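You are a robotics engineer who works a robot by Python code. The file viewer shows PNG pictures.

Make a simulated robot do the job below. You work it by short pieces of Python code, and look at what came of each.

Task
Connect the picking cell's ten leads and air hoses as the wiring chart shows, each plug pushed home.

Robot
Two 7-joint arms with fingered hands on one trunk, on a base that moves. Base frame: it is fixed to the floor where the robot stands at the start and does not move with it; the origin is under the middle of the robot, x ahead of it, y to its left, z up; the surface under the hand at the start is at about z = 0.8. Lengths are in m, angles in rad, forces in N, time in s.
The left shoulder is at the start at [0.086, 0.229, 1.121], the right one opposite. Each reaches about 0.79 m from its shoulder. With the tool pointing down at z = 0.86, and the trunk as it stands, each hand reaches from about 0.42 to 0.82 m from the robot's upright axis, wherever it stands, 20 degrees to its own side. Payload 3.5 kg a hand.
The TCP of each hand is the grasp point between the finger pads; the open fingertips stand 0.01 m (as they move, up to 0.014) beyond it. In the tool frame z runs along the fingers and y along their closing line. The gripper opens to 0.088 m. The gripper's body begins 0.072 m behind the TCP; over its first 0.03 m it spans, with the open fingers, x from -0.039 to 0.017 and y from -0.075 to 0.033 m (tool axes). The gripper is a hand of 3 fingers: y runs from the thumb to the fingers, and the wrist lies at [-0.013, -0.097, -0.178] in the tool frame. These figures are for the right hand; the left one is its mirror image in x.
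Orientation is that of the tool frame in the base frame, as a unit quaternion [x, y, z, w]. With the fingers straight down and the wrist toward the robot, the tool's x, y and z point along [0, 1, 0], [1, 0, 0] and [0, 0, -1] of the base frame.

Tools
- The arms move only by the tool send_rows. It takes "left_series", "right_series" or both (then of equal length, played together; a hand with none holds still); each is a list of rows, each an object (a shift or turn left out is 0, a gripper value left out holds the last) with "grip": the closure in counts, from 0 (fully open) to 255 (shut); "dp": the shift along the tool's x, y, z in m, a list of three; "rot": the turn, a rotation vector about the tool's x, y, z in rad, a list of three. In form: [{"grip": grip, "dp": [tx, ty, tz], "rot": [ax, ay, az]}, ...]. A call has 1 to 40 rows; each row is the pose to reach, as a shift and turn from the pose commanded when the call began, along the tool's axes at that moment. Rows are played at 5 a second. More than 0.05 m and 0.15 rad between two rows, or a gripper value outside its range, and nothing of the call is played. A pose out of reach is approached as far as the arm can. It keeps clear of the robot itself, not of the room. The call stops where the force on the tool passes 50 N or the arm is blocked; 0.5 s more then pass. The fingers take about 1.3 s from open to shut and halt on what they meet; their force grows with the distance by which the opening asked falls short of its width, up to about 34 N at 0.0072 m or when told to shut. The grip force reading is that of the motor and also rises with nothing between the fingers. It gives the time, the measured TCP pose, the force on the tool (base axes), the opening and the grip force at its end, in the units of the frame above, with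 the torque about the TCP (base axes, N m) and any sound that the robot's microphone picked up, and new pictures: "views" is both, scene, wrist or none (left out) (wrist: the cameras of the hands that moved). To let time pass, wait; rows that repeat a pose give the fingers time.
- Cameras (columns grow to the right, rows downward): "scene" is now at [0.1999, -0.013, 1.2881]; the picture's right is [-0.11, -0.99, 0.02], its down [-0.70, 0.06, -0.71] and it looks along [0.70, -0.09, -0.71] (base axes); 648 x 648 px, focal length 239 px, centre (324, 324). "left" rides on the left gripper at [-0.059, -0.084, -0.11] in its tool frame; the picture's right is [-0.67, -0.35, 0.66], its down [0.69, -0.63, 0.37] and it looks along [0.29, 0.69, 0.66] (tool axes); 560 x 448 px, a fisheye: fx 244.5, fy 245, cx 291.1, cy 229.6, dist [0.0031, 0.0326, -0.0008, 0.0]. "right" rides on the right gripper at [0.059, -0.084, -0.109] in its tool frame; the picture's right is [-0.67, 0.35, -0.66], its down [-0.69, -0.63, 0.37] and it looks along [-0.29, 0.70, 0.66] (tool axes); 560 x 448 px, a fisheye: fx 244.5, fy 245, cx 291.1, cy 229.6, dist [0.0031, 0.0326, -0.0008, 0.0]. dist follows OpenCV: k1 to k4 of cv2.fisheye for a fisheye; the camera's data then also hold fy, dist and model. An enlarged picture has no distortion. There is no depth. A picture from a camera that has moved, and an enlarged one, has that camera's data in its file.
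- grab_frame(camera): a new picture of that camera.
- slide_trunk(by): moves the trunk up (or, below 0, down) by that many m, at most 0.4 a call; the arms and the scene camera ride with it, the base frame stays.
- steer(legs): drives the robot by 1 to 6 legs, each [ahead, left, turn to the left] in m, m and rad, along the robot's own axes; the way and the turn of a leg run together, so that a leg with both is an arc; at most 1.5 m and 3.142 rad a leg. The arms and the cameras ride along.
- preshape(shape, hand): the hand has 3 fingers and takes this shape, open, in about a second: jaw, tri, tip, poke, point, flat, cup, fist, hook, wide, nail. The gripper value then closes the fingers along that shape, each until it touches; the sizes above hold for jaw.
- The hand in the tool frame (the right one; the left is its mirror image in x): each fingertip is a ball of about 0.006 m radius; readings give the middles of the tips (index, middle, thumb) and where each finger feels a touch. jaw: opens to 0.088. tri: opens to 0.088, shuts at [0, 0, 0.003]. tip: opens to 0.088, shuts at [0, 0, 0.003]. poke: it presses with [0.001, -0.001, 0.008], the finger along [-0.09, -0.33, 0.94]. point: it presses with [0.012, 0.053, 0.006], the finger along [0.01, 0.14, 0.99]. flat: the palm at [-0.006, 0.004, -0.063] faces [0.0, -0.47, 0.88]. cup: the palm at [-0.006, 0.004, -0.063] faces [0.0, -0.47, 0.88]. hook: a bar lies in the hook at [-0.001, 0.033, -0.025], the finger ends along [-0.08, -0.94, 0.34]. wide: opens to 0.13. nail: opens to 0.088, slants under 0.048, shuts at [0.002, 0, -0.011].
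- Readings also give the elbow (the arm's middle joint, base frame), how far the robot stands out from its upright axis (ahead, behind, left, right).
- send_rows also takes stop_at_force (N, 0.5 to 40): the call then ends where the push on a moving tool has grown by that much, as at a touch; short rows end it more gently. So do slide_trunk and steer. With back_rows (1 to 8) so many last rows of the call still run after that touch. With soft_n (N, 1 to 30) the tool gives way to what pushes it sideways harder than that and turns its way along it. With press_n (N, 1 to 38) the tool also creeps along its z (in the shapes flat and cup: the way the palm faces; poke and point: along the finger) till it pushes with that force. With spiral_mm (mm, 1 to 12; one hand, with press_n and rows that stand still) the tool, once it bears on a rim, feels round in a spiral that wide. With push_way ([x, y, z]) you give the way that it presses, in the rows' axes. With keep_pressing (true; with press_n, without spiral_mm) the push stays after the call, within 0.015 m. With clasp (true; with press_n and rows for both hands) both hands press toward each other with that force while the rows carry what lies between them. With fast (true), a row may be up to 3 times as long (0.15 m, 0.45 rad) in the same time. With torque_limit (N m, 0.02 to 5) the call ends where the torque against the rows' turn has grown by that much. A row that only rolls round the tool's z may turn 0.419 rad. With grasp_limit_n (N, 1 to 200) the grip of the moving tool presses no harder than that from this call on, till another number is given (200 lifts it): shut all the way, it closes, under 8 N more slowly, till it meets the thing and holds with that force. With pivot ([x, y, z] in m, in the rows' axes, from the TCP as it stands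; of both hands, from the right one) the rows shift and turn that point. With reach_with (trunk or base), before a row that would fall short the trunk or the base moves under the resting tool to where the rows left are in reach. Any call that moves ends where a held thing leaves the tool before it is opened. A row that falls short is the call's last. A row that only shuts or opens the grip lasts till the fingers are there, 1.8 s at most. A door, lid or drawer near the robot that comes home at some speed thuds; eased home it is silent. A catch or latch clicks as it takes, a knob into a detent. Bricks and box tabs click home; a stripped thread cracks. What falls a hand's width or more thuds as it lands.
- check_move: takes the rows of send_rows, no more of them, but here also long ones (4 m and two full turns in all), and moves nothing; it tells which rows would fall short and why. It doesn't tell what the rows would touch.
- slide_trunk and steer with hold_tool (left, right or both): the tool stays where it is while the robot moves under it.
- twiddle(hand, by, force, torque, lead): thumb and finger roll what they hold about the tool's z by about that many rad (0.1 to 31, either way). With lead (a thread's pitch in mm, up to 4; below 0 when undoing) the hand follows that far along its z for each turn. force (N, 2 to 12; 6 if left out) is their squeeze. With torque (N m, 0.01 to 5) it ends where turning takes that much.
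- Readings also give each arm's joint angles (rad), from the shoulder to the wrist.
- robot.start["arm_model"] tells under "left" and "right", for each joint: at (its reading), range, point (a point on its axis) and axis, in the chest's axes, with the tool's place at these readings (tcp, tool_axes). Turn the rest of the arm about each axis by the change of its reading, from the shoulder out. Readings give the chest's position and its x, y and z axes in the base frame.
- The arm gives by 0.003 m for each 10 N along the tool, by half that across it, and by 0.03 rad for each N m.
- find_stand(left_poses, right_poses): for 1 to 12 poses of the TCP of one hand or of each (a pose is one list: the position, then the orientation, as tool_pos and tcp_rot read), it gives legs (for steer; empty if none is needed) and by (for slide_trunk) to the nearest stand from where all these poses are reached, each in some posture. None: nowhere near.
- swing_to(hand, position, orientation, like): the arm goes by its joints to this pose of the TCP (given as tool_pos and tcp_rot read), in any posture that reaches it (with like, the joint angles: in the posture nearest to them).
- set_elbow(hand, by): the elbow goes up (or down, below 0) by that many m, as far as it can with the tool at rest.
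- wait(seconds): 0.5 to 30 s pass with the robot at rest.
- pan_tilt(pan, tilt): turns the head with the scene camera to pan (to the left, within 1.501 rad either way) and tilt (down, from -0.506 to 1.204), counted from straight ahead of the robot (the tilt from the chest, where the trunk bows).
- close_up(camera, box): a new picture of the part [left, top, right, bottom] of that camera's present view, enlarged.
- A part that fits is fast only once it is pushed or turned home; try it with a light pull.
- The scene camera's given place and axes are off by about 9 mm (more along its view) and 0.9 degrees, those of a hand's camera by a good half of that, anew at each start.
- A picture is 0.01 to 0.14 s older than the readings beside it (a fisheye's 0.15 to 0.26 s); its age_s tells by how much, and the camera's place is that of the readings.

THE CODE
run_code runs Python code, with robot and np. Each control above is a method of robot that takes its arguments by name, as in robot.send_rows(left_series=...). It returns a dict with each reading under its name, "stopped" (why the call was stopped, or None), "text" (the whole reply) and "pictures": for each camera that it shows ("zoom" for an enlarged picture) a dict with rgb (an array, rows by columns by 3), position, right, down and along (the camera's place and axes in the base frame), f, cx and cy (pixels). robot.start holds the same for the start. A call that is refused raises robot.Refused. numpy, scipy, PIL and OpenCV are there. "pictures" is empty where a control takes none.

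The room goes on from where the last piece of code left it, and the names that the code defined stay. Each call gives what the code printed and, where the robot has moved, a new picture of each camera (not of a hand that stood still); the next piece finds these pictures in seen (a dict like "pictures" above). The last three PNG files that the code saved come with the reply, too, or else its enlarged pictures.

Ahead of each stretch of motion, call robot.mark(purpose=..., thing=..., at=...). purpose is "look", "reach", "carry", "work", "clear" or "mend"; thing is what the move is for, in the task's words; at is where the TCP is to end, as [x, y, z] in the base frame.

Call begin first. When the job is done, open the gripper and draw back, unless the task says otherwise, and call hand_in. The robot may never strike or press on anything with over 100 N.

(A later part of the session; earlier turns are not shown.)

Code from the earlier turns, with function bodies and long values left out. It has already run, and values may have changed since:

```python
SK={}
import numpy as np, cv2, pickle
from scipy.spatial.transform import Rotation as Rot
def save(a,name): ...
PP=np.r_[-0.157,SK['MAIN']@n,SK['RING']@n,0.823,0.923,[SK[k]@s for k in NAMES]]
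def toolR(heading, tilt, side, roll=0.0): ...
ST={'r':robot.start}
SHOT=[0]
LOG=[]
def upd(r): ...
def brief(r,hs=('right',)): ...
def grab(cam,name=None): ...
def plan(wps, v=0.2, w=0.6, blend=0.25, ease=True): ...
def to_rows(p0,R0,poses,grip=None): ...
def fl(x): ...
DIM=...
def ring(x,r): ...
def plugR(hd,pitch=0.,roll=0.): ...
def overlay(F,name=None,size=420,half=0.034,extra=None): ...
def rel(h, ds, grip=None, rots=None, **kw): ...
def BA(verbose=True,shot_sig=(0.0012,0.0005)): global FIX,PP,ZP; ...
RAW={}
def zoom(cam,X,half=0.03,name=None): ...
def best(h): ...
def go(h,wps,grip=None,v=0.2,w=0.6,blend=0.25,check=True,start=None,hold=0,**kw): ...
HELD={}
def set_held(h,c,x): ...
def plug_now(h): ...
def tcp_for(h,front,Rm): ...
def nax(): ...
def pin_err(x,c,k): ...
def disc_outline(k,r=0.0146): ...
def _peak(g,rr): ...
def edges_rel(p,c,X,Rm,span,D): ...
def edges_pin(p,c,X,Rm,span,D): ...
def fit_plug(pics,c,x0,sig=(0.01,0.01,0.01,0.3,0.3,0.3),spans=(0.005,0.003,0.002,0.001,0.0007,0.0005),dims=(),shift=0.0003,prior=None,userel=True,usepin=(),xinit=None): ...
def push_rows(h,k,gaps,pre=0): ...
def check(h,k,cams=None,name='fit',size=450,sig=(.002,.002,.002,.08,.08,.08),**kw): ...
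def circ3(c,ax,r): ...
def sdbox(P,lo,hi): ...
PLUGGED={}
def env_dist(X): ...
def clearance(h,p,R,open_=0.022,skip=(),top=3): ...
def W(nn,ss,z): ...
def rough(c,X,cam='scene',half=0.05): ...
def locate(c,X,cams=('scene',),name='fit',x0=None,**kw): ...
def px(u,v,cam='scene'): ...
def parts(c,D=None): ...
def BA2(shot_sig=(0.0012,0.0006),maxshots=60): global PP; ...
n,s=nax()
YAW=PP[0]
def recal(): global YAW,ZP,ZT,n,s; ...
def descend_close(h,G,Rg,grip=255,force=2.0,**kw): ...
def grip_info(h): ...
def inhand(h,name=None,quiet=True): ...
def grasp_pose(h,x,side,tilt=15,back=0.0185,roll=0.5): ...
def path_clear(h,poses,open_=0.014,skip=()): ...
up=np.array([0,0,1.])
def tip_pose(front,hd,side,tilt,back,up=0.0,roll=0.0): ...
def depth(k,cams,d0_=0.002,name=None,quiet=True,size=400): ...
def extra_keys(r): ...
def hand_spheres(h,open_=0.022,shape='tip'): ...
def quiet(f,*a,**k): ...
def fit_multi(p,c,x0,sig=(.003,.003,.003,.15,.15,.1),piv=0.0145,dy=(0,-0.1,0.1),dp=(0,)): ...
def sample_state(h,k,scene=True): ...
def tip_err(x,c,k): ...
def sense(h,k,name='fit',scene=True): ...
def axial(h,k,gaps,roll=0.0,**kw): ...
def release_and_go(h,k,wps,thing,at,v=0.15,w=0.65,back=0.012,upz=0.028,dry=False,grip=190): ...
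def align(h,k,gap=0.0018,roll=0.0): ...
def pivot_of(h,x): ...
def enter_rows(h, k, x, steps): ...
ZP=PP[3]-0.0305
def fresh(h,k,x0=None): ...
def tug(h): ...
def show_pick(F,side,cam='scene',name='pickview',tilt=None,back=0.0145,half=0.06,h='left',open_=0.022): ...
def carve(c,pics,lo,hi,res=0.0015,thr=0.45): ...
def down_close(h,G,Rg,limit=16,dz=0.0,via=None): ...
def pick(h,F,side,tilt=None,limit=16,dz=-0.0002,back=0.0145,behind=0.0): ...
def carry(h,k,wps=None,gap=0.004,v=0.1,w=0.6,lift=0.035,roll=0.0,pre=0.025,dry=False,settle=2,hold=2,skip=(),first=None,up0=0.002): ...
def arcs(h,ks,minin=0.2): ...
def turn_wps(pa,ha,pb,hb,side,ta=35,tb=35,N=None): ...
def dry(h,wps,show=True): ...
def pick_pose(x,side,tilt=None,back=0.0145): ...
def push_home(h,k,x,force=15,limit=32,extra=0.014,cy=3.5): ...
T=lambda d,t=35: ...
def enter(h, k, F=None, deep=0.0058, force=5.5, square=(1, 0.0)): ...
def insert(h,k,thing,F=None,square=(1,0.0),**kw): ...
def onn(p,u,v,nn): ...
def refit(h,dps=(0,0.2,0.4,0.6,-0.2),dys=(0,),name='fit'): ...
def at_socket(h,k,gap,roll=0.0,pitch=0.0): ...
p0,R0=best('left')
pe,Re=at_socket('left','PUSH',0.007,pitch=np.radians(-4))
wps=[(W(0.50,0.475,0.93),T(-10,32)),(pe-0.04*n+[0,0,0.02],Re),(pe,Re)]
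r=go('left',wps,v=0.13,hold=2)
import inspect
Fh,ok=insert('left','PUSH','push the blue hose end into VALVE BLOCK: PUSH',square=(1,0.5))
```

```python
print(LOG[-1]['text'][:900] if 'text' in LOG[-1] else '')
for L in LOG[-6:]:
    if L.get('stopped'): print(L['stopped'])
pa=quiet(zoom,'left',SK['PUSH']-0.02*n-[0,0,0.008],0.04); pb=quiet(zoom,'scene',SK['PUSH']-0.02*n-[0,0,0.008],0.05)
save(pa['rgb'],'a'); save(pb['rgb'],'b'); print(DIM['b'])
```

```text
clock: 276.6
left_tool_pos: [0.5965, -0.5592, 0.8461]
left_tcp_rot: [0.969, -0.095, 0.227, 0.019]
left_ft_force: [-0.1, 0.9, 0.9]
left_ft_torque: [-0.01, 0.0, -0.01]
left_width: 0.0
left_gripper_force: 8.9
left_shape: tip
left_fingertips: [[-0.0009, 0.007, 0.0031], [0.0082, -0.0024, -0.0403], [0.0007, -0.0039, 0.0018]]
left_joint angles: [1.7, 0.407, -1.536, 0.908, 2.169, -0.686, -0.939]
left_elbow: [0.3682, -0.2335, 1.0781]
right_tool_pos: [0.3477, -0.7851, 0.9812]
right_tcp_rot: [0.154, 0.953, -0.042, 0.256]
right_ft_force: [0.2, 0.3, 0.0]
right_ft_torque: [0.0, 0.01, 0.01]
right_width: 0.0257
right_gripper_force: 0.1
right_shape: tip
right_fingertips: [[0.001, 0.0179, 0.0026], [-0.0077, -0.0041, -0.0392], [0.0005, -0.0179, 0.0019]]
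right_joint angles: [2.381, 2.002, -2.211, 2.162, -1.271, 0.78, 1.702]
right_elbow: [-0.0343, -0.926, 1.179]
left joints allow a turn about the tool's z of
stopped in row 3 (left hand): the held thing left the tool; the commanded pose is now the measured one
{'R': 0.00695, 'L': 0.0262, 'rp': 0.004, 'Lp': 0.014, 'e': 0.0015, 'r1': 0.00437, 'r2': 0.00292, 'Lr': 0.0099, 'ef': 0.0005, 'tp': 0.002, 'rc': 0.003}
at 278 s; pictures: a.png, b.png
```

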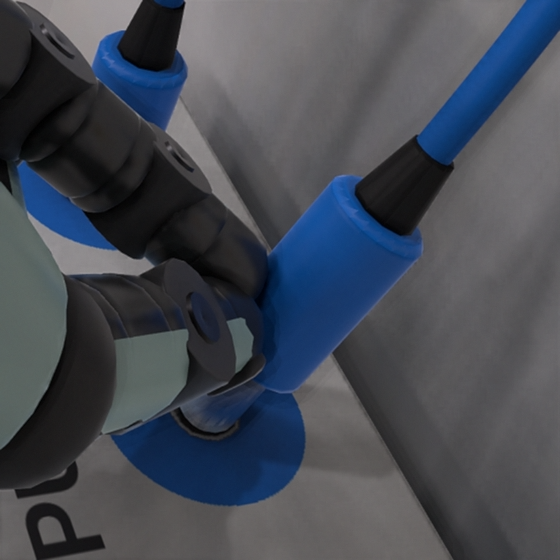

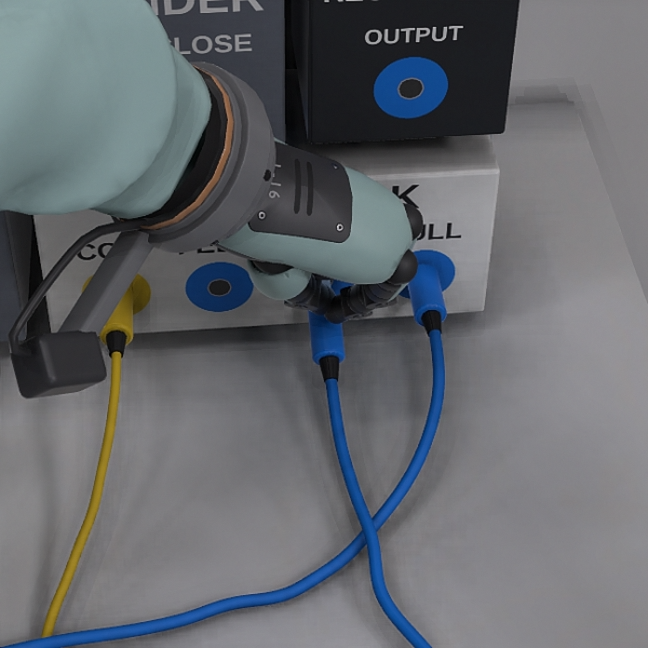

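```python
Fs=[]
for dp in (0.15,0.3,0.45):
  for dy in (-0.15,0,0.15):
    a=plugR(YAW+dy,dp)[:,0]; x0=np.r_[SK['PUSH']+0.003*n-0.014*a,YAW+dy,dp,0]
    Fs.append(fit_plug([pa],'b',x0,sig=(.004,.004,.004,.2,.2,.1),spans=(0.003,0.002,0.002,0.001,0.0007,0.0005),shift=0.0002))
Fs.sort(key=lambda F:-F['score'])
for F in Fs[:4]: print(round(F['score'],1),pin_err(F['x'],'b','PUSH'),F['inl'])
F=Fs[0]; overlay(F,'fit',size=500,half=0.035,extra=[disc_outline('PUSH')])
p0,R0=best('left'); 
for t in ST['r']['left_fingertips']:
    q=p0+R0@np.array(t); print('tip in socket frame',(np.array([(q-SK['PUSH'])@n,(q-SK['PUSH'])@s,(q-SK['PUSH'])[2]])*1000).round(1),'plug frame',(plugR(*F['x'][3:]).T@(q-F['x'][:3])*1000).round(1))
print(np.array([n,s,up])@R0)
for L in LOG[-5:]:
    print(L.get('clock'),L.get('left_gripper_force'),L.get('left_width'),L.get('left_touch'),L.get('left_fingertips'))
```

```text
102 tip gap -1.4 right -0.2 up 0.5 mm; yaw -0.7 pitch 17.3 roll 0.0 ['b0 58/60 0.01', 'r0 44/44 0.04']
102 tip gap -1.4 right -0.2 up 0.5 mm; yaw -0.7 pitch 17.3 roll 0.0 ['b0 58/60 0.01', 'r0 44/44 0.04']
102 tip gap -1.4 right -0.2 up 0.5 mm; yaw -0.7 pitch 17.3 roll 0.0 ['b0 58/60 0.01', 'r0 44/44 0.04']
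102 tip gap -1.4 right -0.2 up 0.5 mm; yaw -0.7 pitch 17.3 roll 0.0 ['b0 58/60 0.01', 'r0 44/44 0.04']
tip in socket frame [-22.    6.3   5.1] plug frame [-6.9 -6.8 11.4]
tip in socket frame [-32.7  -3.4  48.1] plug frame [-4.5  2.8 55.6]
tip in socket frame [-20.8  -4.6   7. ] plug frame [-5.3  4.1 12.8]
[[ 0.8959 -0.0388  0.4425]
 [ 0.0356  0.9992  0.0155]
 [ 0.4428 -0.0019 -0.8966]]
263.4 19.5 0.0103 [[-0.0014, 0.0069, 0.0035], None, [-0.0007, -0.0059, 0.0034]] [[-0.0005, 0.0099, 0.0035], [0.0071, -0.0022, -0.0489], [-0.0001, -0.01, 0.0026]]
268.9 19.9 0.0095 [[-0.001, 0.0071, 0.003], None, [-0.0003, -0.0059, 0.0031]] [[-0.0005, 0.0099, 0.0035], [0.0071, -0.0022, -0.0489], [-0.0007, -0.0086, 0.0018]]
273.5 20.2 0.0094 [[-0.0014, 0.0073, 0.0029], None, [-0.0016, -0.0058, 0.0024]] [[-0.001, 0.0093, 0.003], [0.0071, -0.0022, -0.0489], [-0.0007, -0.0086, 0.0018]]
275.5 20.3 0.009 [[-0.0005, 0.0067, 0.0029], None, [-0.0021, -0.0051, 0.0026]] [[-0.001, 0.0093, 0.003], [0.0071, -0.0022, -0.0489], [-0.0015, -0.0088, 0.0015]]
276.6 8.9 0.0 None [[-0.0009, 0.007, 0.0031], [0.0082, -0.0024, -0.0403], [0.0007, -0.0039, 0.0018]]
at 278 s; pictures: fit.png
```

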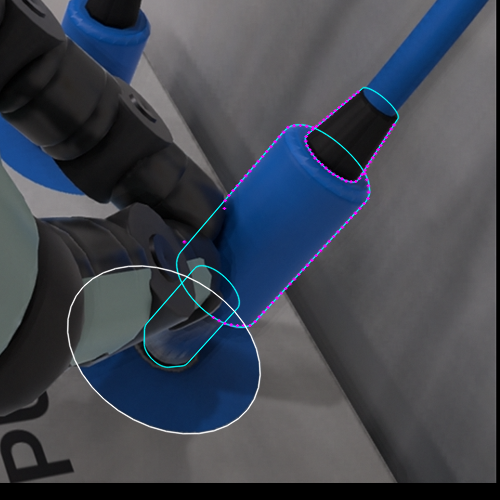

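```python
for L in LOG:
    for h in('left','right'):
        if L.get(h+'_gripper_force',0)>4: print(L['clock'],h,L[h+'_gripper_force'],L[h+'_width'],L.get(h+'_touch') and [None if t is None else (np.array(t)*1000).round(1).tolist() for t in L[h+'_touch']][::2],L.get('heard',''))
x=F['x']; a=plugR(*x[3:])[:,0]; u=plugR(x[3],x[4])[:,2]
Rg=toolR(YAW,np.radians(46),-1); G=x[:3]-0.0145*a-0.0005*u-Rg@np.array([0,-0.0005,0.003])
print(clearance('left',G,Rg,0.022,top=5))
dry('left',[(G,Rg)])
```

```text
11.7 right 5.1 0.0066 [[5.6, 7.6, 6.0], [-0.8, -9.3, 4.1]] 
20.6 right 33.8 0.0078 [[1.2, 6.8, 3.3], [-0.2, -5.7, 1.3]] 
23.2 right 33.6 0.0074 [[1.9, 6.7, 4.2], [-0.1, -5.7, 2.0]] 
25.9 right 19.4 0.0 None 
38.0 right 33.6 0.0053 [[4.8, 6.2, 3.2], [-0.2, -7.3, 3.2]] 
39.3 right 21.7 0.0055 [[6.0, 5.6, 3.7], [0.7, -8.2, 3.0]] 
40.8 right 21.9 0.0051 [[6.2, 5.3, 4.0], [-0.1, -7.4, 2.9]] 
41.5 right 22.8 0.0051 [[5.6, 5.9, 4.5], [-0.4, -7.4, 3.0]] 
42.2 right 22.1 0.0052 [[6.4, 5.8, 4.7], [-0.2, -7.3, 3.3]] 
42.9 right 21.7 0.0049 [[5.8, 5.6, 4.5], [0.8, -7.4, 3.4]] 
43.7 right 22.3 0.0047 [[5.9, 6.3, 3.7], [0.3, -6.5, 3.1]] 
44.6 right 10.4 0.0058 [[7.0, 5.2, 4.5], [1.1, -7.9, 3.6]] 
45.3 right 9.7 0.0063 [[4.6, 5.8, 3.9], [0.9, -6.3, 3.5]] 
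45.8 right 10.0 0.0063 [[3.8, 4.8, 4.3], [0.9, -6.6, 3.6]] 
46.3 right 9.9 0.0063 [[4.2, 4.3, 4.0], [0.6, -7.0, 3.7]] 
52.8 right 14.7 0.0091 [[7.6, 9.8, 9.2], [0.4, -6.6, 4.1]] 
54.1 right 10.5 0.009 [[5.2, 7.4, 3.8], [-0.1, -6.5, 2.9]] 
58.1 right 10.1 0.0077 [[6.4, 7.5, 4.3], [1.8, -6.1, 3.6]] 
59.0 right 10.8 0.0081 [[6.0, 7.5, 4.1], [0.8, -5.7, 3.6]] 
61.2 right 15.1 0.0071 [[5.7, 7.8, 3.6], [1.5, -6.2, 5.0]] 
63.7 right 4.7 0.0076 [[4.9, 5.9, 4.8], [2.6, -4.5, 3.9]] 
69.0 right 29.8 0.0051 [[4.4, 6.5, -2.4], [-1.0, -5.4, -1.9]] 
72.0 right 30.3 0.0052 [[5.0, 7.6, -10.9], [4.2, -3.1, -5.8]] 
79.5 right 14.2 0.0 [[-0.4, 2.5, 4.1], [-1.1, -2.6, 4.8]] 
80.4 right 14.3 0.0 [[0.5, 1.7, 4.3], [-0.1, -2.8, 4.2]] 
81.3 right 14.5 0.0 [[1.0, 4.5, 4.3], [-0.2, -2.8, 3.8]] 
82.2 right 14.0 0.0 [[0.3, 3.3, 4.0], [-0.9, -3.3, 4.1]] snap
83.1 right 13.9 0.0 [[1.1, 3.9, 3.6], [0.6, -3.1, 3.7]] 
84.2 right 13.8 0.0 [[0.4, 2.8, 3.9], [-0.2, -3.0, 4.2]] 
90.0 right 10.7 0.006 [[0.8, 12.3, 8.7], [-0.9, -5.8, 3.5]] 
92.8 right 7.2 0.0092 [[0.8, 7.1, 3.1], [1.9, -7.3, 2.8]] 
93.3 right 7.4 0.0092 [[1.8, 6.5, 2.9], [2.0, -7.1, 3.6]] 
93.8 right 7.3 0.0092 [[1.3, 7.2, 2.5], [2.5, -7.0, 2.6]] 
94.3 right 7.8 0.0086 [[-0.5, 7.1, 2.9], [1.2, -7.1, 3.8]] 
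94.8 right 7.4 0.0086 [[0.2, 7.1, 3.1], [0.6, -7.7, 2.4]] 
95.8 right 7.2 0.0086 [[0.3, 6.6, 3.0], [0.5, -7.7, 3.0]] 
97.4 right 15.3 0.0092 [[0.0, 6.7, 3.3], [1.8, -5.8, 3.0]] 
99.5 right 26.0 0.008 [[1.0, 8.1, 2.5], [1.2, -5.9, 2.1]] snap
100.5 right 25.7 0.0081 [[1.3, 7.7, 2.5], [2.2, -5.6, 1.3]] 
101.6 right 26.5 0.0074 [[1.4, 7.3, 2.8], [0.5, -5.7, 2.1]] 
110.9 right 12.0 0.0046 [[1.8, 12.4, 8.7], [-0.1, -7.7, 2.5]] 
116.6 right 7.3 0.0102 [[0.7, 6.6, 2.9], [-0.2, -6.8, 2.4]] 
124.5 right 7.1 0.0081 [[0.5, 7.0, 2.9], [1.0, -7.7, 3.3]] 
139.6 right 16.2 0.008 [[-0.1, 7.4, 2.9], [1.1, -7.2, 1.5]] 
141.8 right 27.6 0.0064 [[1.0, 6.9, 3.1], [1.6, -6.0, 1.7]] snap
143.0 right 28.2 0.007 [[1.4, 5.9, 3.0], [-1.0, -7.1, 2.4]] 
155.4 left 15.8 0.0085 [[-0.5, 7.7, 2.7], [0.0, -5.5, 2.3]] 
160.1 left 16.1 0.0081 [[0.4, 8.3, 3.2], [-0.1, -5.4, 2.8]] 
166.8 left 16.4 0.0088 [[-0.7, 8.2, 2.5], [-0.4, -5.1, 2.7]] 
169.0 left 28.2 0.0075 [[-1.5, 8.3, 3.3], [-1.4, -5.4, 2.2]] snap
169.8 left 28.4 0.0071 [[-1.6, 8.9, 2.6], [-1.4, -4.7, 2.2]] 
177.1 left 16.0 0.0047 [[-1.3, 8.0, 6.7], [-0.1, -7.5, 3.0]] 
181.2 left 7.3 0.0044 [[0.1, 4.2, 4.2], [0.0, -7.8, 3.7]] 
187.6 left 16.1 0.0021 [[-1.8, 3.8, 3.7], [0.1, -9.9, 2.9]] 
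189.7 left 28.2 0.0009 [[-1.0, 4.3, 3.1], [0.7, -9.1, 2.4]] snap
191.0 left 28.1 0.0016 [[-1.0, 4.9, 4.3], [1.1, -8.5, 2.2]] 
201.0 left 15.8 0.0109 [[0.4, 7.7, 2.7], [-0.7, -7.0, 1.9]] 
207.5 left 16.0 0.0091 [[-1.5, 7.4, 3.4], [-0.6, -6.9, 2.4]] 
212.7 left 15.8 0.0091 [[-1.2, 6.9, 2.5], [-1.1, -7.3, 1.9]] 
218.6 left 16.2 0.0092 [[-1.2, 6.4, 3.7], [-2.3, -6.7, 1.2]] 
220.6 left 27.6 0.0079 [[-1.2, 7.5, 2.8], [-1.8, -6.8, 2.0]] 
223.4 left 34.1 0.0079 [[-1.1, 7.5, 3.0], [-5.7, -5.6, 2.3]] snap
224.2 left 34.3 0.0076 [[-1.8, 7.5, 3.2], [-3.0, -6.5, 1.7]] 
233.9 left 16.0 0.0088 [[-1.2, 5.7, 3.7], [-0.4, -8.5, 2.0]] 
240.2 left 15.7 0.0088 [[-1.5, 7.2, 3.3], [-1.0, -7.1, 1.9]] 
242.8 left 16.2 0.0088 [[-0.9, 6.2, 2.8], [-0.9, -7.1, 2.0]] 
245.6 left 32.2 0.0075 [[-0.9, 6.5, 3.0], [-6.1, -6.1, 1.7]] snap
246.5 left 32.1 0.0072 [[-1.3, 5.6, 3.1], [-5.1, -5.3, 2.3]] 
256.1 left 19.9 0.0106 [[-1.8, 7.9, 3.6], [0.7, -6.1, 2.5]] 
259.2 left 20.0 0.0104 [[-1.3, 7.7, 2.7], [-0.6, -6.2, 3.3]] 
261.4 left 19.9 0.0103 [[-0.2, 6.7, 2.8], [-1.6, -5.5, 2.2]] 
263.4 left 19.5 0.0103 [[-1.4, 6.9, 3.5], [-0.7, -5.9, 3.4]] 
268.9 left 19.9 0.0095 [[-1.0, 7.1, 3.0], [-0.3, -5.9, 3.1]] 
273.5 left 20.2 0.0094 [[-1.4, 7.3, 2.9], [-1.6, -5.8, 2.4]] 
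275.5 left 20.3 0.009 [[-0.5, 6.7, 2.9], [-2.1, -5.1, 2.6]] 
276.6 left 8.9 0.0 None 
[('pip', 'plug_PULL', 1), ('dip', 'plug_PULL', 6), ('idx', 'plug_PULL', 15), ('th', 'units', 20), ('idx', 'units', 20)]
every row is in reach
at 278 s; pictures: scene
```

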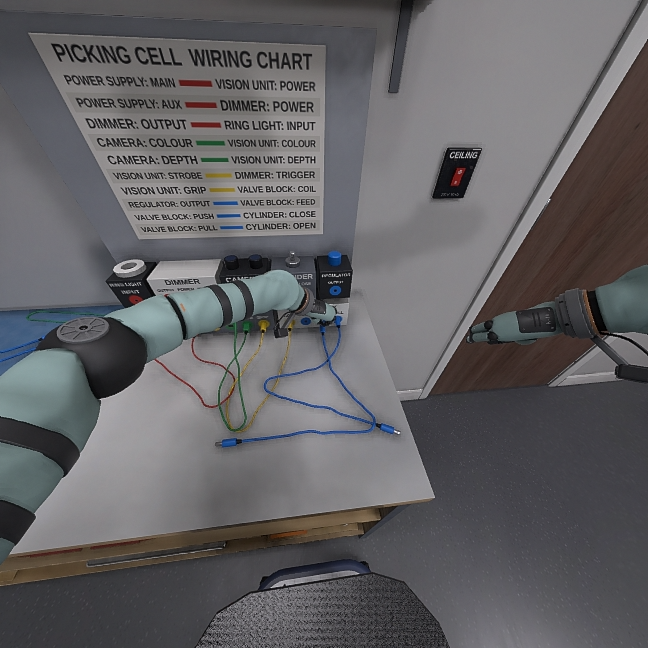

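```python
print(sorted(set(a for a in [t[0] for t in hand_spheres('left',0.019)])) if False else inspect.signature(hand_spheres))
for tl in (38,42,46,50):
  for ro in (-0.15,0,0.15):
    R_=plugR(YAW,x[4],ro)@plugR(YAW,x[4],0).T@toolR(YAW,np.radians(tl),-1); G_=x[:3]-0.0145*a-0.0005*u-R_@np.array([0,-0.0005,0.003])
    dR=plugR(YAW)@plugR(*x[3:5]).T; Rh=dR@R_; ph=SK['PUSH']+dR@(G_-x[:3])
    print(tl,ro,clearance('left',G_,R_,0.019,top=3),'| home',clearance('left',ph,Rh,0.012,top=3))
print(clearance('left',*best('left'),0.0,top=4))
```

```text
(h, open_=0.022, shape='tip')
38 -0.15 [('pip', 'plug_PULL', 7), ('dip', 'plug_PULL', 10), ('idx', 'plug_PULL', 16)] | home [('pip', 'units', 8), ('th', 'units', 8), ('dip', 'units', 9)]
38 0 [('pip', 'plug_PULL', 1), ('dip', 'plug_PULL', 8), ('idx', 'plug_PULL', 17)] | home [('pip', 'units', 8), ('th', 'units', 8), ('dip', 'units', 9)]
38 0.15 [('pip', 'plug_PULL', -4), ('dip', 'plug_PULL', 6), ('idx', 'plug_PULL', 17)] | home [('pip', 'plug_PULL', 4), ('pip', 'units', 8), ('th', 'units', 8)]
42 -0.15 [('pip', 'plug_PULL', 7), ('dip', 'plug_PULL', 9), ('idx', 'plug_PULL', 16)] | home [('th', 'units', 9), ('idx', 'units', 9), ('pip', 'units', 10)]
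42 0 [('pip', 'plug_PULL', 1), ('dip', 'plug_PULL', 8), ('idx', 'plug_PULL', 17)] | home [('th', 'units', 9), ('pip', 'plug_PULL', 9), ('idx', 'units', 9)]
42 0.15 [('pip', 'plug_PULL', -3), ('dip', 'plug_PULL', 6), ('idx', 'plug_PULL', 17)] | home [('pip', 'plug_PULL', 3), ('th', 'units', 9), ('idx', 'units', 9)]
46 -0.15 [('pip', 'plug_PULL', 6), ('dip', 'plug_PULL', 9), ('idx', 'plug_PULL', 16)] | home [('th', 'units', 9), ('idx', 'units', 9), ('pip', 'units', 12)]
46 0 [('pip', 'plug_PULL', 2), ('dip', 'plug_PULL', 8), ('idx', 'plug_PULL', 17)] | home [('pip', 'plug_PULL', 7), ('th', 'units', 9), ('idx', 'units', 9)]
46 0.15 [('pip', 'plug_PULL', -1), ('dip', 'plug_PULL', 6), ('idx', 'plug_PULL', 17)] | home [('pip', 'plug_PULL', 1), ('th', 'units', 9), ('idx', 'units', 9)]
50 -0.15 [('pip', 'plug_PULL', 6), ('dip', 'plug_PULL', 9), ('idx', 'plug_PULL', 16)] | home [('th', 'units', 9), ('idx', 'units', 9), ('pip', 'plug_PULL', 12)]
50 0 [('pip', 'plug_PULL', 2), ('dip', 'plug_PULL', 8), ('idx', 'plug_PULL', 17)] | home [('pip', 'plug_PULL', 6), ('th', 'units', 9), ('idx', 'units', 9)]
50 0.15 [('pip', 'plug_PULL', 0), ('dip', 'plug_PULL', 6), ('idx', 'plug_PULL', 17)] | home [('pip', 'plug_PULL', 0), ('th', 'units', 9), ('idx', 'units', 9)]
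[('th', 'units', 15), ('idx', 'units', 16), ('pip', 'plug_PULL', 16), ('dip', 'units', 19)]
at 278 s; pictures: none, as the robot has not moved
```

```python
R_=plugR(YAW,x[4],-0.12)@plugR(YAW,x[4],0).T@toolR(YAW,np.radians(44),-1); G_=x[:3]-0.0145*a-0.0008*u-R_@np.array([0,-0.0005,0.003])
p0,R0=best('left')
poses=plan([(p0,R0),(p0-0.003*n-[0,0,0.002],Rot.from_matrix(np.array([R0,R_])).mean().as_matrix()),(G_,R_)],v=0.02,w=0.35,blend=0.1)
print(len(poses),path_clear('left',poses,0.02))
rows=to_rows(p0,R0,poses+[poses[-1]]*2,203)
robot.mark(purpose='mend',thing='blue hose end that slipped from the pinch at PUSH',at=fl(G_))
upd(robot.send_rows(left_series=[{'grip':203}]+rows,grasp_limit_n=18))
r=ST['r']; print(r['stopped'],r['left_width'],r['left_ft_force'],r.get('left_touch'))
F2=fit_multi(quiet(zoom,'left',x[:3]-0.011*n,0.03),'b',x); print(pin_err(F2['x'],'b','PUSH'),F2['inl']); overlay(F2,'fit',size=450,half=0.035,extra=[disc_outline('PUSH')])
quiet(set_held,'left','b',F2['x']); grip_info('left')
```

```text
8 [(5, 'pip', 'plug_PULL'), (9, 'dip', 'plug_PULL'), (15, 'th', 'units'), (16, 'idx', 'plug_PULL')]
None 0.0155 [0.1, -0.4, 0.0] None
tip gap -1.0 right 0.6 up -3.7 mm; yaw -0.6 pitch 18.7 roll 0.0 ['b0 36/75 0.33', 'r0 2/4 0.32']
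gf 0.0 w 0.0155 F [0.1, -0.4, 0.0]
   idx tip [-11.9 -13.5   4.6] touch None
   mid tip [-23.6   7.9  45.6] touch None
   th tip [-12.7  17.    1.4] touch None
at 282 s; pictures: scene, left, fit.png
```

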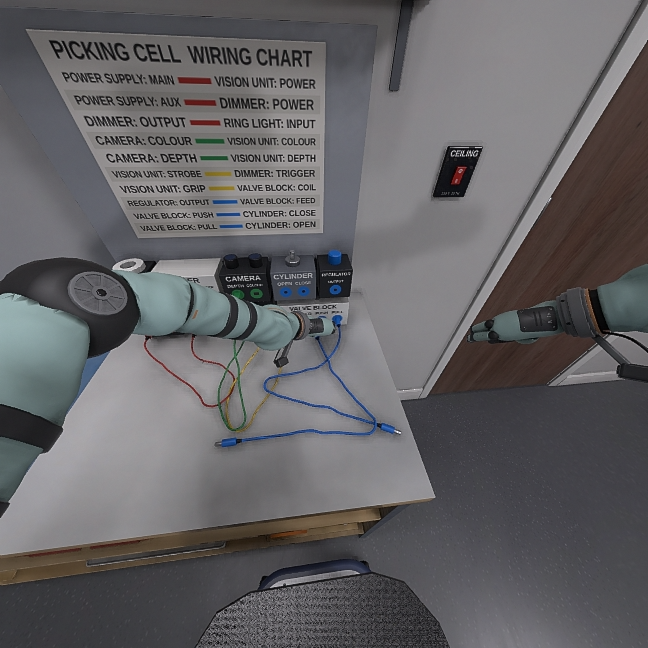

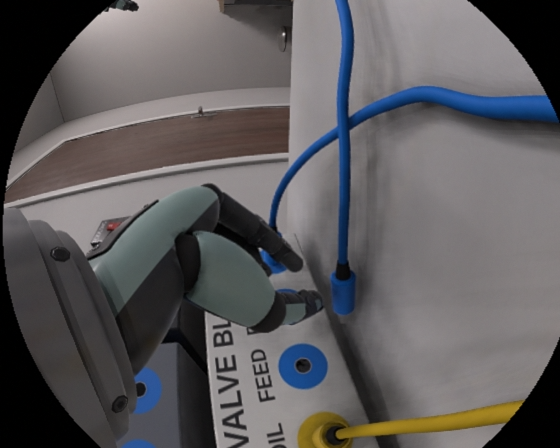

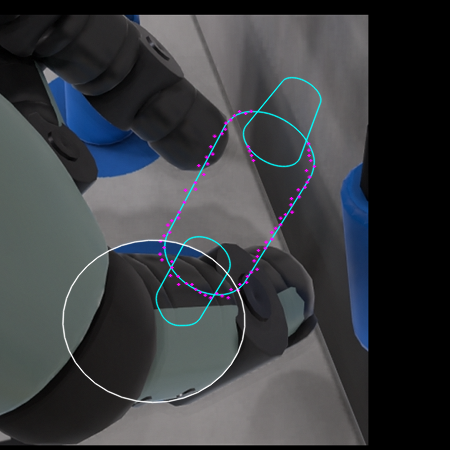

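```python
p=seen['left']; p['cam']='left'; p['shot']='l%d'%SHOT[0]
g=quiet(grab,'left') if False else None
X=W(0.66,0.44,ZP)
pa=quiet(zoom,'left',X,0.05); save(pa['rgb'],'a')
pb=quiet(zoom,'scene',X,0.07); save(pb['rgb'],'b')
F=locate('b',X,('left',),name='fit',dims=('R',))
x=F['x']; print(x[:3]@n,x[:3]@s,x[2],np.degrees(x[3:]-[YAW,0,0]))
```

```text
front [ 0.6016 -0.5403  0.8073] hd,pitch,roll [ 1.5 -7.9  0. ] sd [0.52 0.39 0.33] [0.2 0.1 0. ] inl ['b0 79/79 0.03', 'r0 41/41 0.05'] sh [[0.1, -0.0]]
  n 0.679 s 0.438 hd rel 10.6
0.679495555818188 0.43828874767938975 0.8072907742103237 [10.5778 -7.895   0.    ]
at 282 s; pictures: a.png, b.png, fit.png
```

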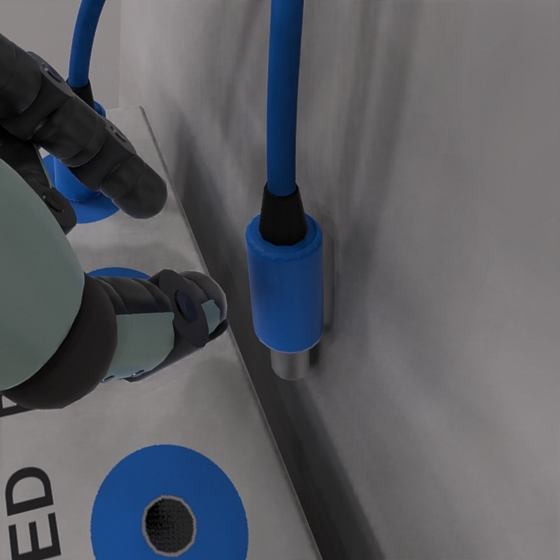

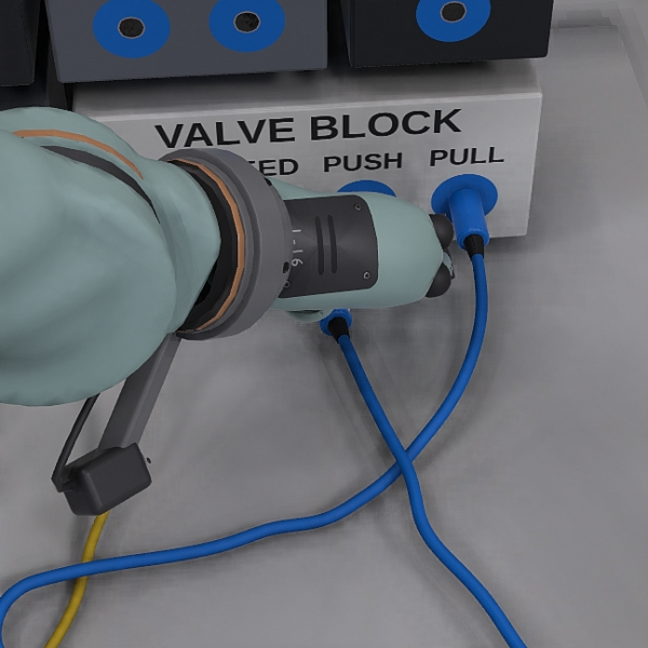

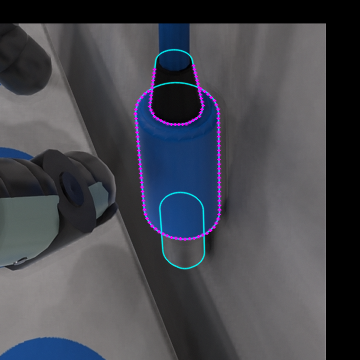

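```python
G,Rg=pick_pose(F['x'],-1,33)
p0,R0=best('left'); print(clearance('left',G,Rg,0.024,top=4))
poses=plan([(p0,R0),(G+[0,0,0.014],Rg),(G+[0,0,0.0004],Rg)],v=0.04,w=0.45,blend=0.1)
print(len(poses),path_clear('left',poses,0.024))
rows=to_rows(p0,R0,poses,193); rows+=[dict(rows[-1]),dict(rows[-1])]
c=robot.check_move(left_series=rows); print(c['text'][:80])
robot.mark(purpose='mend',thing='blue hose end that dropped on the bench before PUSH',at=fl(G))
rows+=[dict(rows[-1],grip=255),dict(rows[-1],grip=255)]
r=upd(robot.send_rows(left_series=rows,grasp_limit_n=18)); print(r['stopped'])
quiet(set_held,'left','b',F['x']); Fh=refit('left',dps=(0,-0.15,0.15)); grip_info('left')
```

```text
[('pip', 'plug_PULL', 7), ('pip', 'table', 21), ('idx', 'units', 24), ('dip', 'plug_PULL', 25)]
8 [(4, 'pip', 'plug_PULL'), (8, 'dip', 'plug_PULL'), (15, 'idx', 'plug_PULL'), (20, 'idx', 'units')]
every row is in reach
left fingertips at the last pose, as now bent (base frame)
None
yaw 11.2 pitch -7.2 roll 0.0 lean in hand 40.4 ['b0 35/35 0.03', 'r0 36/36 0.04']
gf 17.9 w 0.0057 F [0.2, -0.9, 2.7]
   idx tip [-15.   -9.2  -1.1] touch [-15.6  -7.   -1.4]
   mid tip [-40.5   3.3  40.9] touch None
   th tip [-15.9  10.8   1.1] touch [-16.2   6.4   0.5]
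at 285 s; pictures: scene, left, fit.png
```

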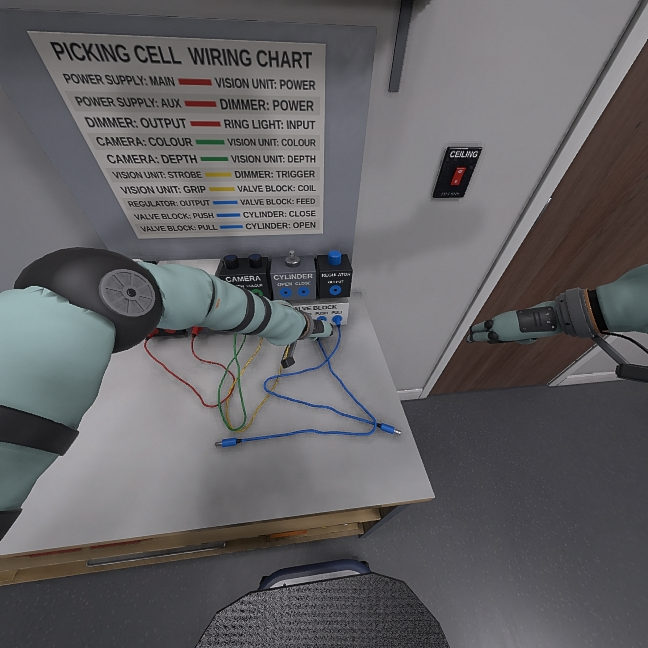

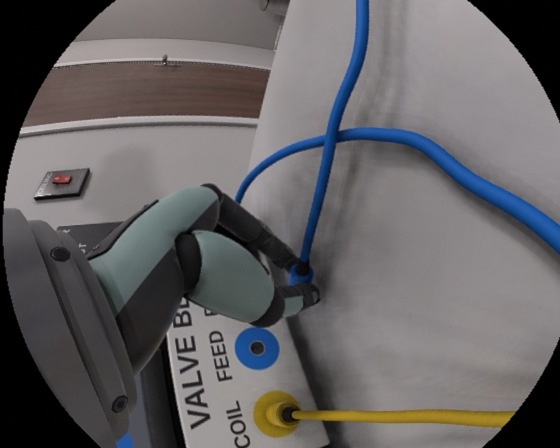

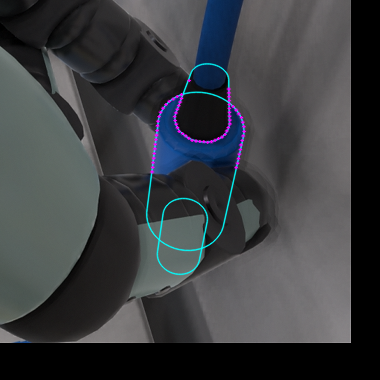

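```python
p0,R0=best('left'); pe,Re=at_socket('left','PUSH',0.004)
robot.mark(purpose='mend',thing='blue hose end back to VALVE BLOCK: PUSH',at=fl(pe))
poses=[(p0+[0,0,0.002],R0)]*2+plan([(p0+[0,0,0.002],R0),(p0+[0,0,0.014]-0.003*n,R0),(pe-0.004*n-[0,0,0.002],Re),(pe,Re)],v=0.05,w=0.35)
print(len(poses),path_clear('left',poses,0.014))
r=upd(robot.send_rows(left_series=to_rows(p0,R0,poses+[poses[-1]]*2))); print(r['stopped'])
Fh=sense('left','PUSH',scene=False); grip_info('left')
```

```text
9 [(11, 'dip', 'plug_PULL'), (11, 'pip', 'plug_PULL'), (18, 'idx', 'plug_PULL'), (23, 'pip', 'table')]
None
W tip gap 2.6 right 0.8 up 0.1 mm; yaw -0.5 pitch 0.8 roll 0.1 ['b0 36/36 0.02', 'r0 37/38 0.06']
F [-0.42, -0.17, 0.23] gf 8.4 tips [[-0.9, 9.4, 3.6], [0.2, -11.7, 1.4]] {}
gf 8.4 w 0.0077 F [-0.5, -0.4, -0.1]
   idx tip [-15.9  -9.9  -1.4] touch [-15.5  -6.4  -1.5]
   mid tip [-43.1   2.6  44.4] touch None
   th tip [-16.3  11.2   1.1] touch [-15.4   7.1   0.6]
at 288 s; pictures: scene, left, fit.png
```

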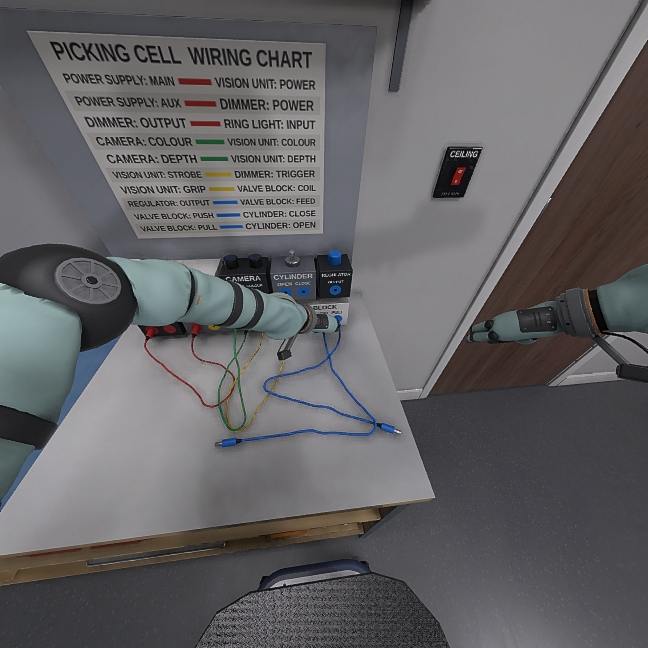

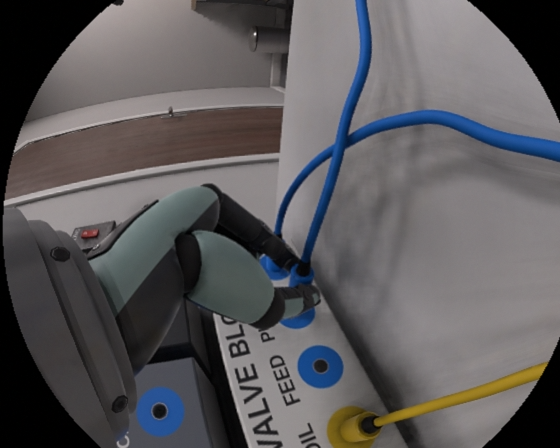

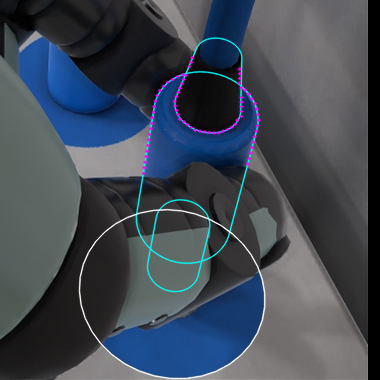

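```python
Fh,ok=insert('left','PUSH','push the blue hose end into VALVE BLOCK: PUSH',F=Fh,square=(1,0.5),limit=24,force=15)
print(ok); grip_info('left')
```

```text
enter: no stop F [-1.88, 0.02, -0.14] gf 9.4 {}
   tip gap -3.3 right -0.2 up 0.2 mm; yaw -2.0 pitch 2.0 roll 0.2 ['b0 38/38 0.02', 'r0 35/35 0.08']
stopped in row 7 (left hand): the force  F [-6.6, 1.7, -1.9] gf 24.7 {}
PUSH shoulder gap 5.7 mm +-0.32 ['b0 31/31 0.04', 'r0 36/37 0.08']
False
gf 24.7 w 0.0074 F [-6.6, 1.7, -1.9]
   idx tip [-12.9  -8.8  -2.3] touch [-13.6  -6.5  -2.2]
   mid tip [-40.2   4.1  42.9] touch None
   th tip [-14.8   8.8  -3.2] touch [-15.    6.2  -2.2]
at 292 s; pictures: scene, left, fit.png
```

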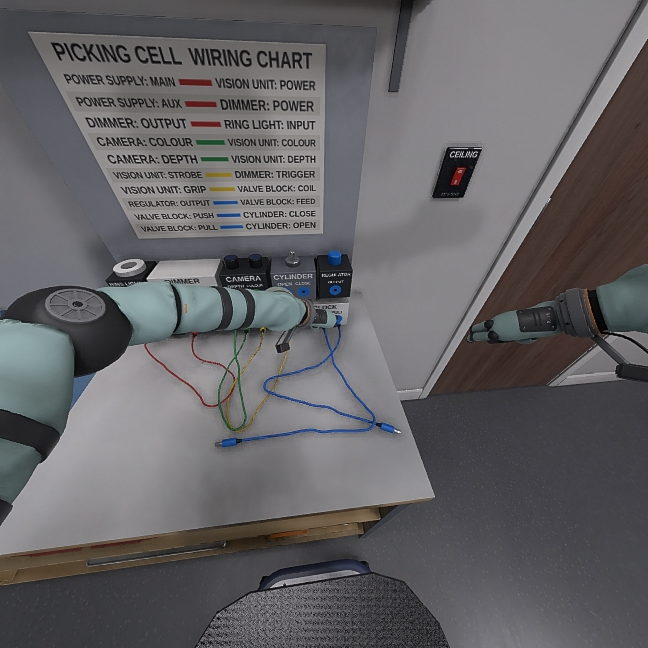

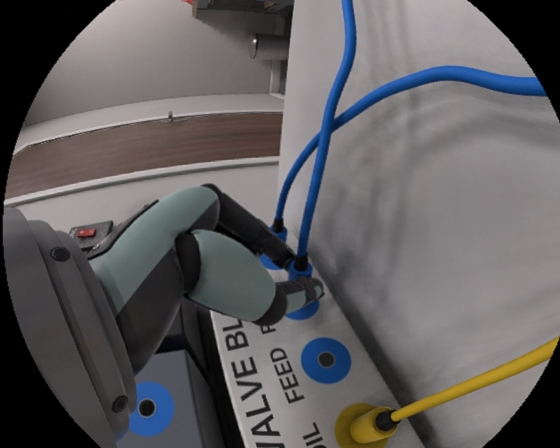

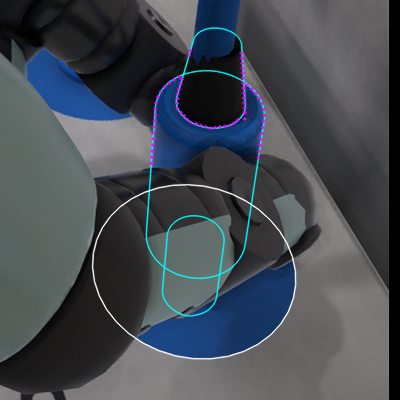

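```python
print(ST['r']['stopped']); Fh=sense('left','PUSH',scene=True); grip_info('left')
p0,R0=best('left'); print(np.array([n,s,up])@R0); print(ST['r']['left_ft_torque'])
```

```text
stopped in row 7 (left hand): the force on the tool changed by as much as was asked; the commanded pose now lies on the row's line, as far along as the tool got
W tip gap -8.7 right -0.3 up 0.0 mm; yaw 3.5 pitch -0.9 roll -0.0 ['b0 30/30 0.02', 'r0 36/36 0.04']
S tip gap -8.7 right 1.0 up -0.8 mm; yaw 1.7 pitch -2.6 roll -0.0 ['b0 22/71 1.02', 'r0 17/19 0.09']
F [-6.6, 1.7, -1.9] gf 24.7 tips [[-0.8, 7.6, 3.6], [-4.1, -9.7, 2.1]] {}
gf 24.7 w 0.0074 F [-6.6, 1.7, -1.9]
   idx tip [-13.5  -8.2  -2.4] touch [-14.1  -5.9  -2.2]
   mid tip [-40.2   5.1  43. ] touch None
   th tip [-15.1   9.4  -3.3] touch [-15.3   6.8  -2.2]
[[ 0.7729 -0.0469  0.6327]
 [ 0.039   0.9989  0.0264]
 [ 0.6333 -0.0043 -0.7739]]
[0.01, 0.03, -0.05]
at 292 s; pictures: fit.png
```

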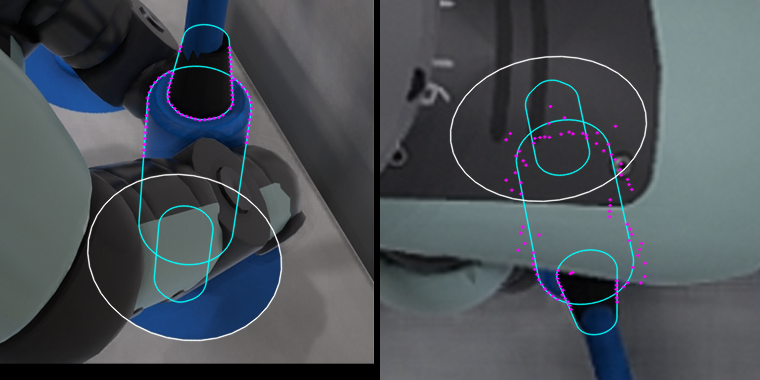

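```python
ts=[0.0,0.0005,0.002,0.004,0.006,0.008,0.010,0.012,0.014]
lat=-0.0012*s-0.0005*up; ro=-up*np.radians(4.0)
r=rel('left',[lat*min(1,(i+1)/2)+n*t for i,t in enumerate(ts)],rots=[ro*min(1,(i+1)/3) for i in range(len(ts))],stop_at_force=13,grasp_limit_n=32)
print((r['stopped'] or 'no stop')[:40],r['left_ft_force'],extra_keys(r))
g,Fd=depth('PUSH',['left'],name='fit'); quiet(set_held,'left','b',Fd['x']); Fh=sense('left','PUSH',scene=False,name=None); grip_info('left')
```

```text
stopped in row 9 (left hand): the force  [2.2, -0.2, -16.2] {'heard': 'snap'}
PUSH shoulder gap 2.5 mm +-0.34 ['b0 43/69 0.22', 'r0 7/8 0.17']
W tip gap -11.2 right -3.8 up 0.5 mm; yaw 4.1 pitch -5.4 roll 0.0 ['b0 23/25 0.08', 'r0 32/33 0.05']
F [2.2, -0.2, -16.2] gf 31.6 tips [[-2.5, 1.5, 0.3], [-7.3, -0.7, -0.8]] {'heard': 'snap'}
gf 31.6 w 0.0056 F [2.2, -0.2, -16.2]
   idx tip [ -8.4  -2.6 -10.3] touch [-11.6  -5.1  -7. ]
   mid tip [-35.3   6.3  31.5] touch None
   th tip [-12.1   0.4 -12.9] touch [-13.6   2.3  -6.3]
at 295 s; pictures: scene, left, fit.png
```

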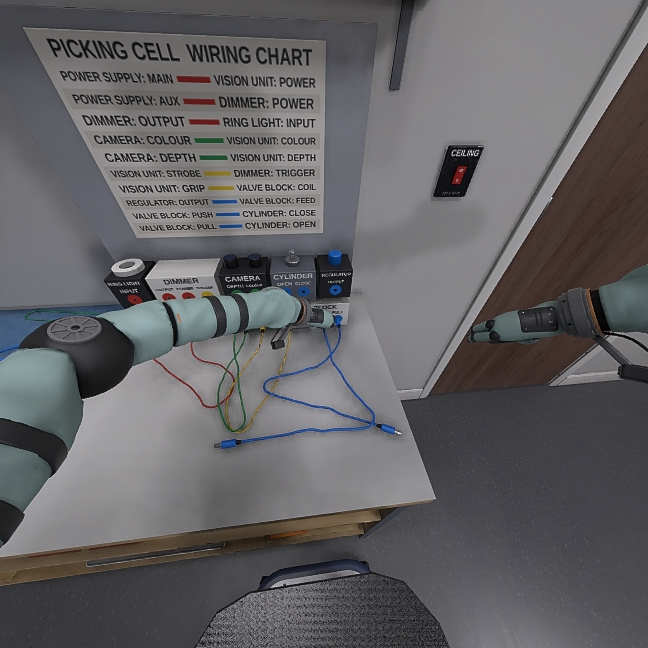

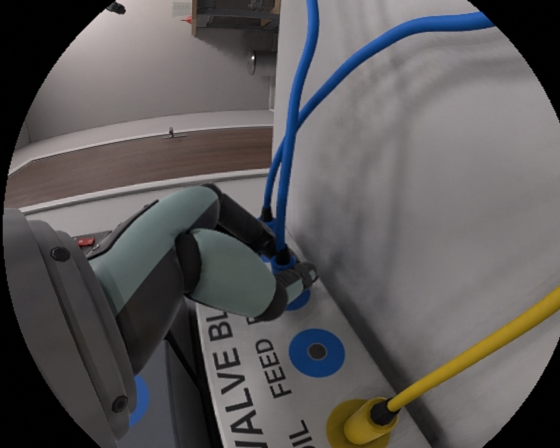

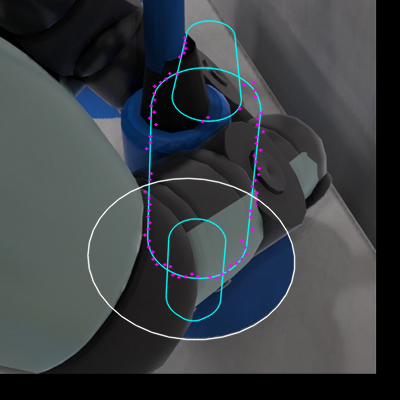

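```python
robot.mark(purpose='clear',thing='blue hose end in VALVE BLOCK: PUSH',at=fl(best('left')[0]))
r=upd(robot.send_rows(left_series=[{'grip':194},{'grip':194},{'grip':194}],grasp_limit_n=18)); print(r['stopped'],r['left_ft_force'],extra_keys(r))
g,Fd=depth('PUSH',['left'],name='fit'); quiet(set_held,'left','b',Fd['x']); Fh=sense('left','PUSH',scene=False,name=None); grip_info('left')
```

```text
None [-1.0, -0.7, 0.6] {}
PUSH shoulder gap 1.1 mm +-0.30 ['b0 40/45 0.04', 'r0 28/28 0.04']
W tip gap -12.7 right -0.3 up 0.2 mm; yaw -0.1 pitch -1.2 roll 0.0 ['b0 39/46 0.03', 'r0 27/28 0.04']
F [-0.67, -0.75, -1.22] gf 0.0 tips [[0.4, 16.8, 4.0], [-1.3, -16.2, 2.1]] {}
gf 0.0 w 0.0217 F [-1.0, -0.7, 0.6]
   idx tip [ -8.5 -17.  -10.6] touch None
   mid tip [-29.2   6.5  27.8] touch None
   th tip [ -7.2  16.  -10.1] touch [  2.5  16.1 -12.8]
at 298 s; pictures: scene, left, fit.png
```

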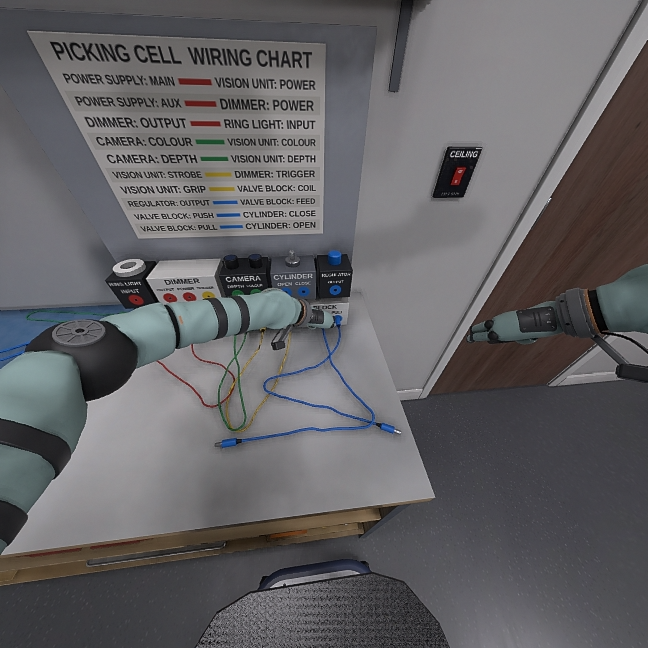

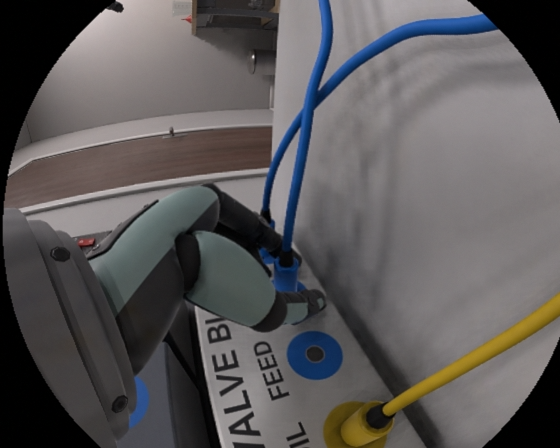

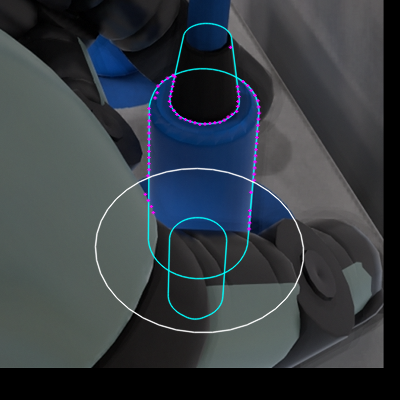

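```python
PLUGGED['PUSH']='B2a'
p0,R0=best('left'); park=W(0.46,0.15,0.98)
wps=[(p0-0.006*n+[0,0,0.012],R0),(p0-0.02*n+[0,0,0.045],R0),(W(0.57,0.37,0.93),T(8)),(park,T(35))]
poses=plan([(p0,R0)]+wps,0.18,0.65); print(len(poses),path_clear('left',poses[2:],0.022,skip=('plug_PUSH',)))
rows=to_rows(p0,R0,poses+[poses[-1]],190); c=robot.check_move(left_series=rows); print(c['text'][:100])
if 'every row is in reach' in c['text']:
    robot.mark(purpose='clear',thing='blue hose end in VALVE BLOCK: PUSH',at=fl(park))
    r=upd(robot.send_rows(left_series=rows)); print(r['stopped'],extra_keys(r))
    g,_=depth('PUSH',['scene'],name='a'); g,_=depth('PULL',['scene'],name='b')
```

```text
15 [(35, 'th', 'units'), (38, 'idx', 'units'), (41, 'th2', 'units'), (43, 'idx', 'plug_PULL')]
every row is in reach
left fingertips at the last pose, as now bent (base frame): [[0.436, -0.236, 0
None {}
PUSH shoulder gap -0.3 mm +-0.43 ['b0 33/55 0.16', 'r0 38/38 0.05']
PULL shoulder gap 0.2 mm +-0.42 ['b0 40/56 0.26', 'r0 38/38 0.07']
at 303 s; pictures: scene, left, a.png, b.png
```

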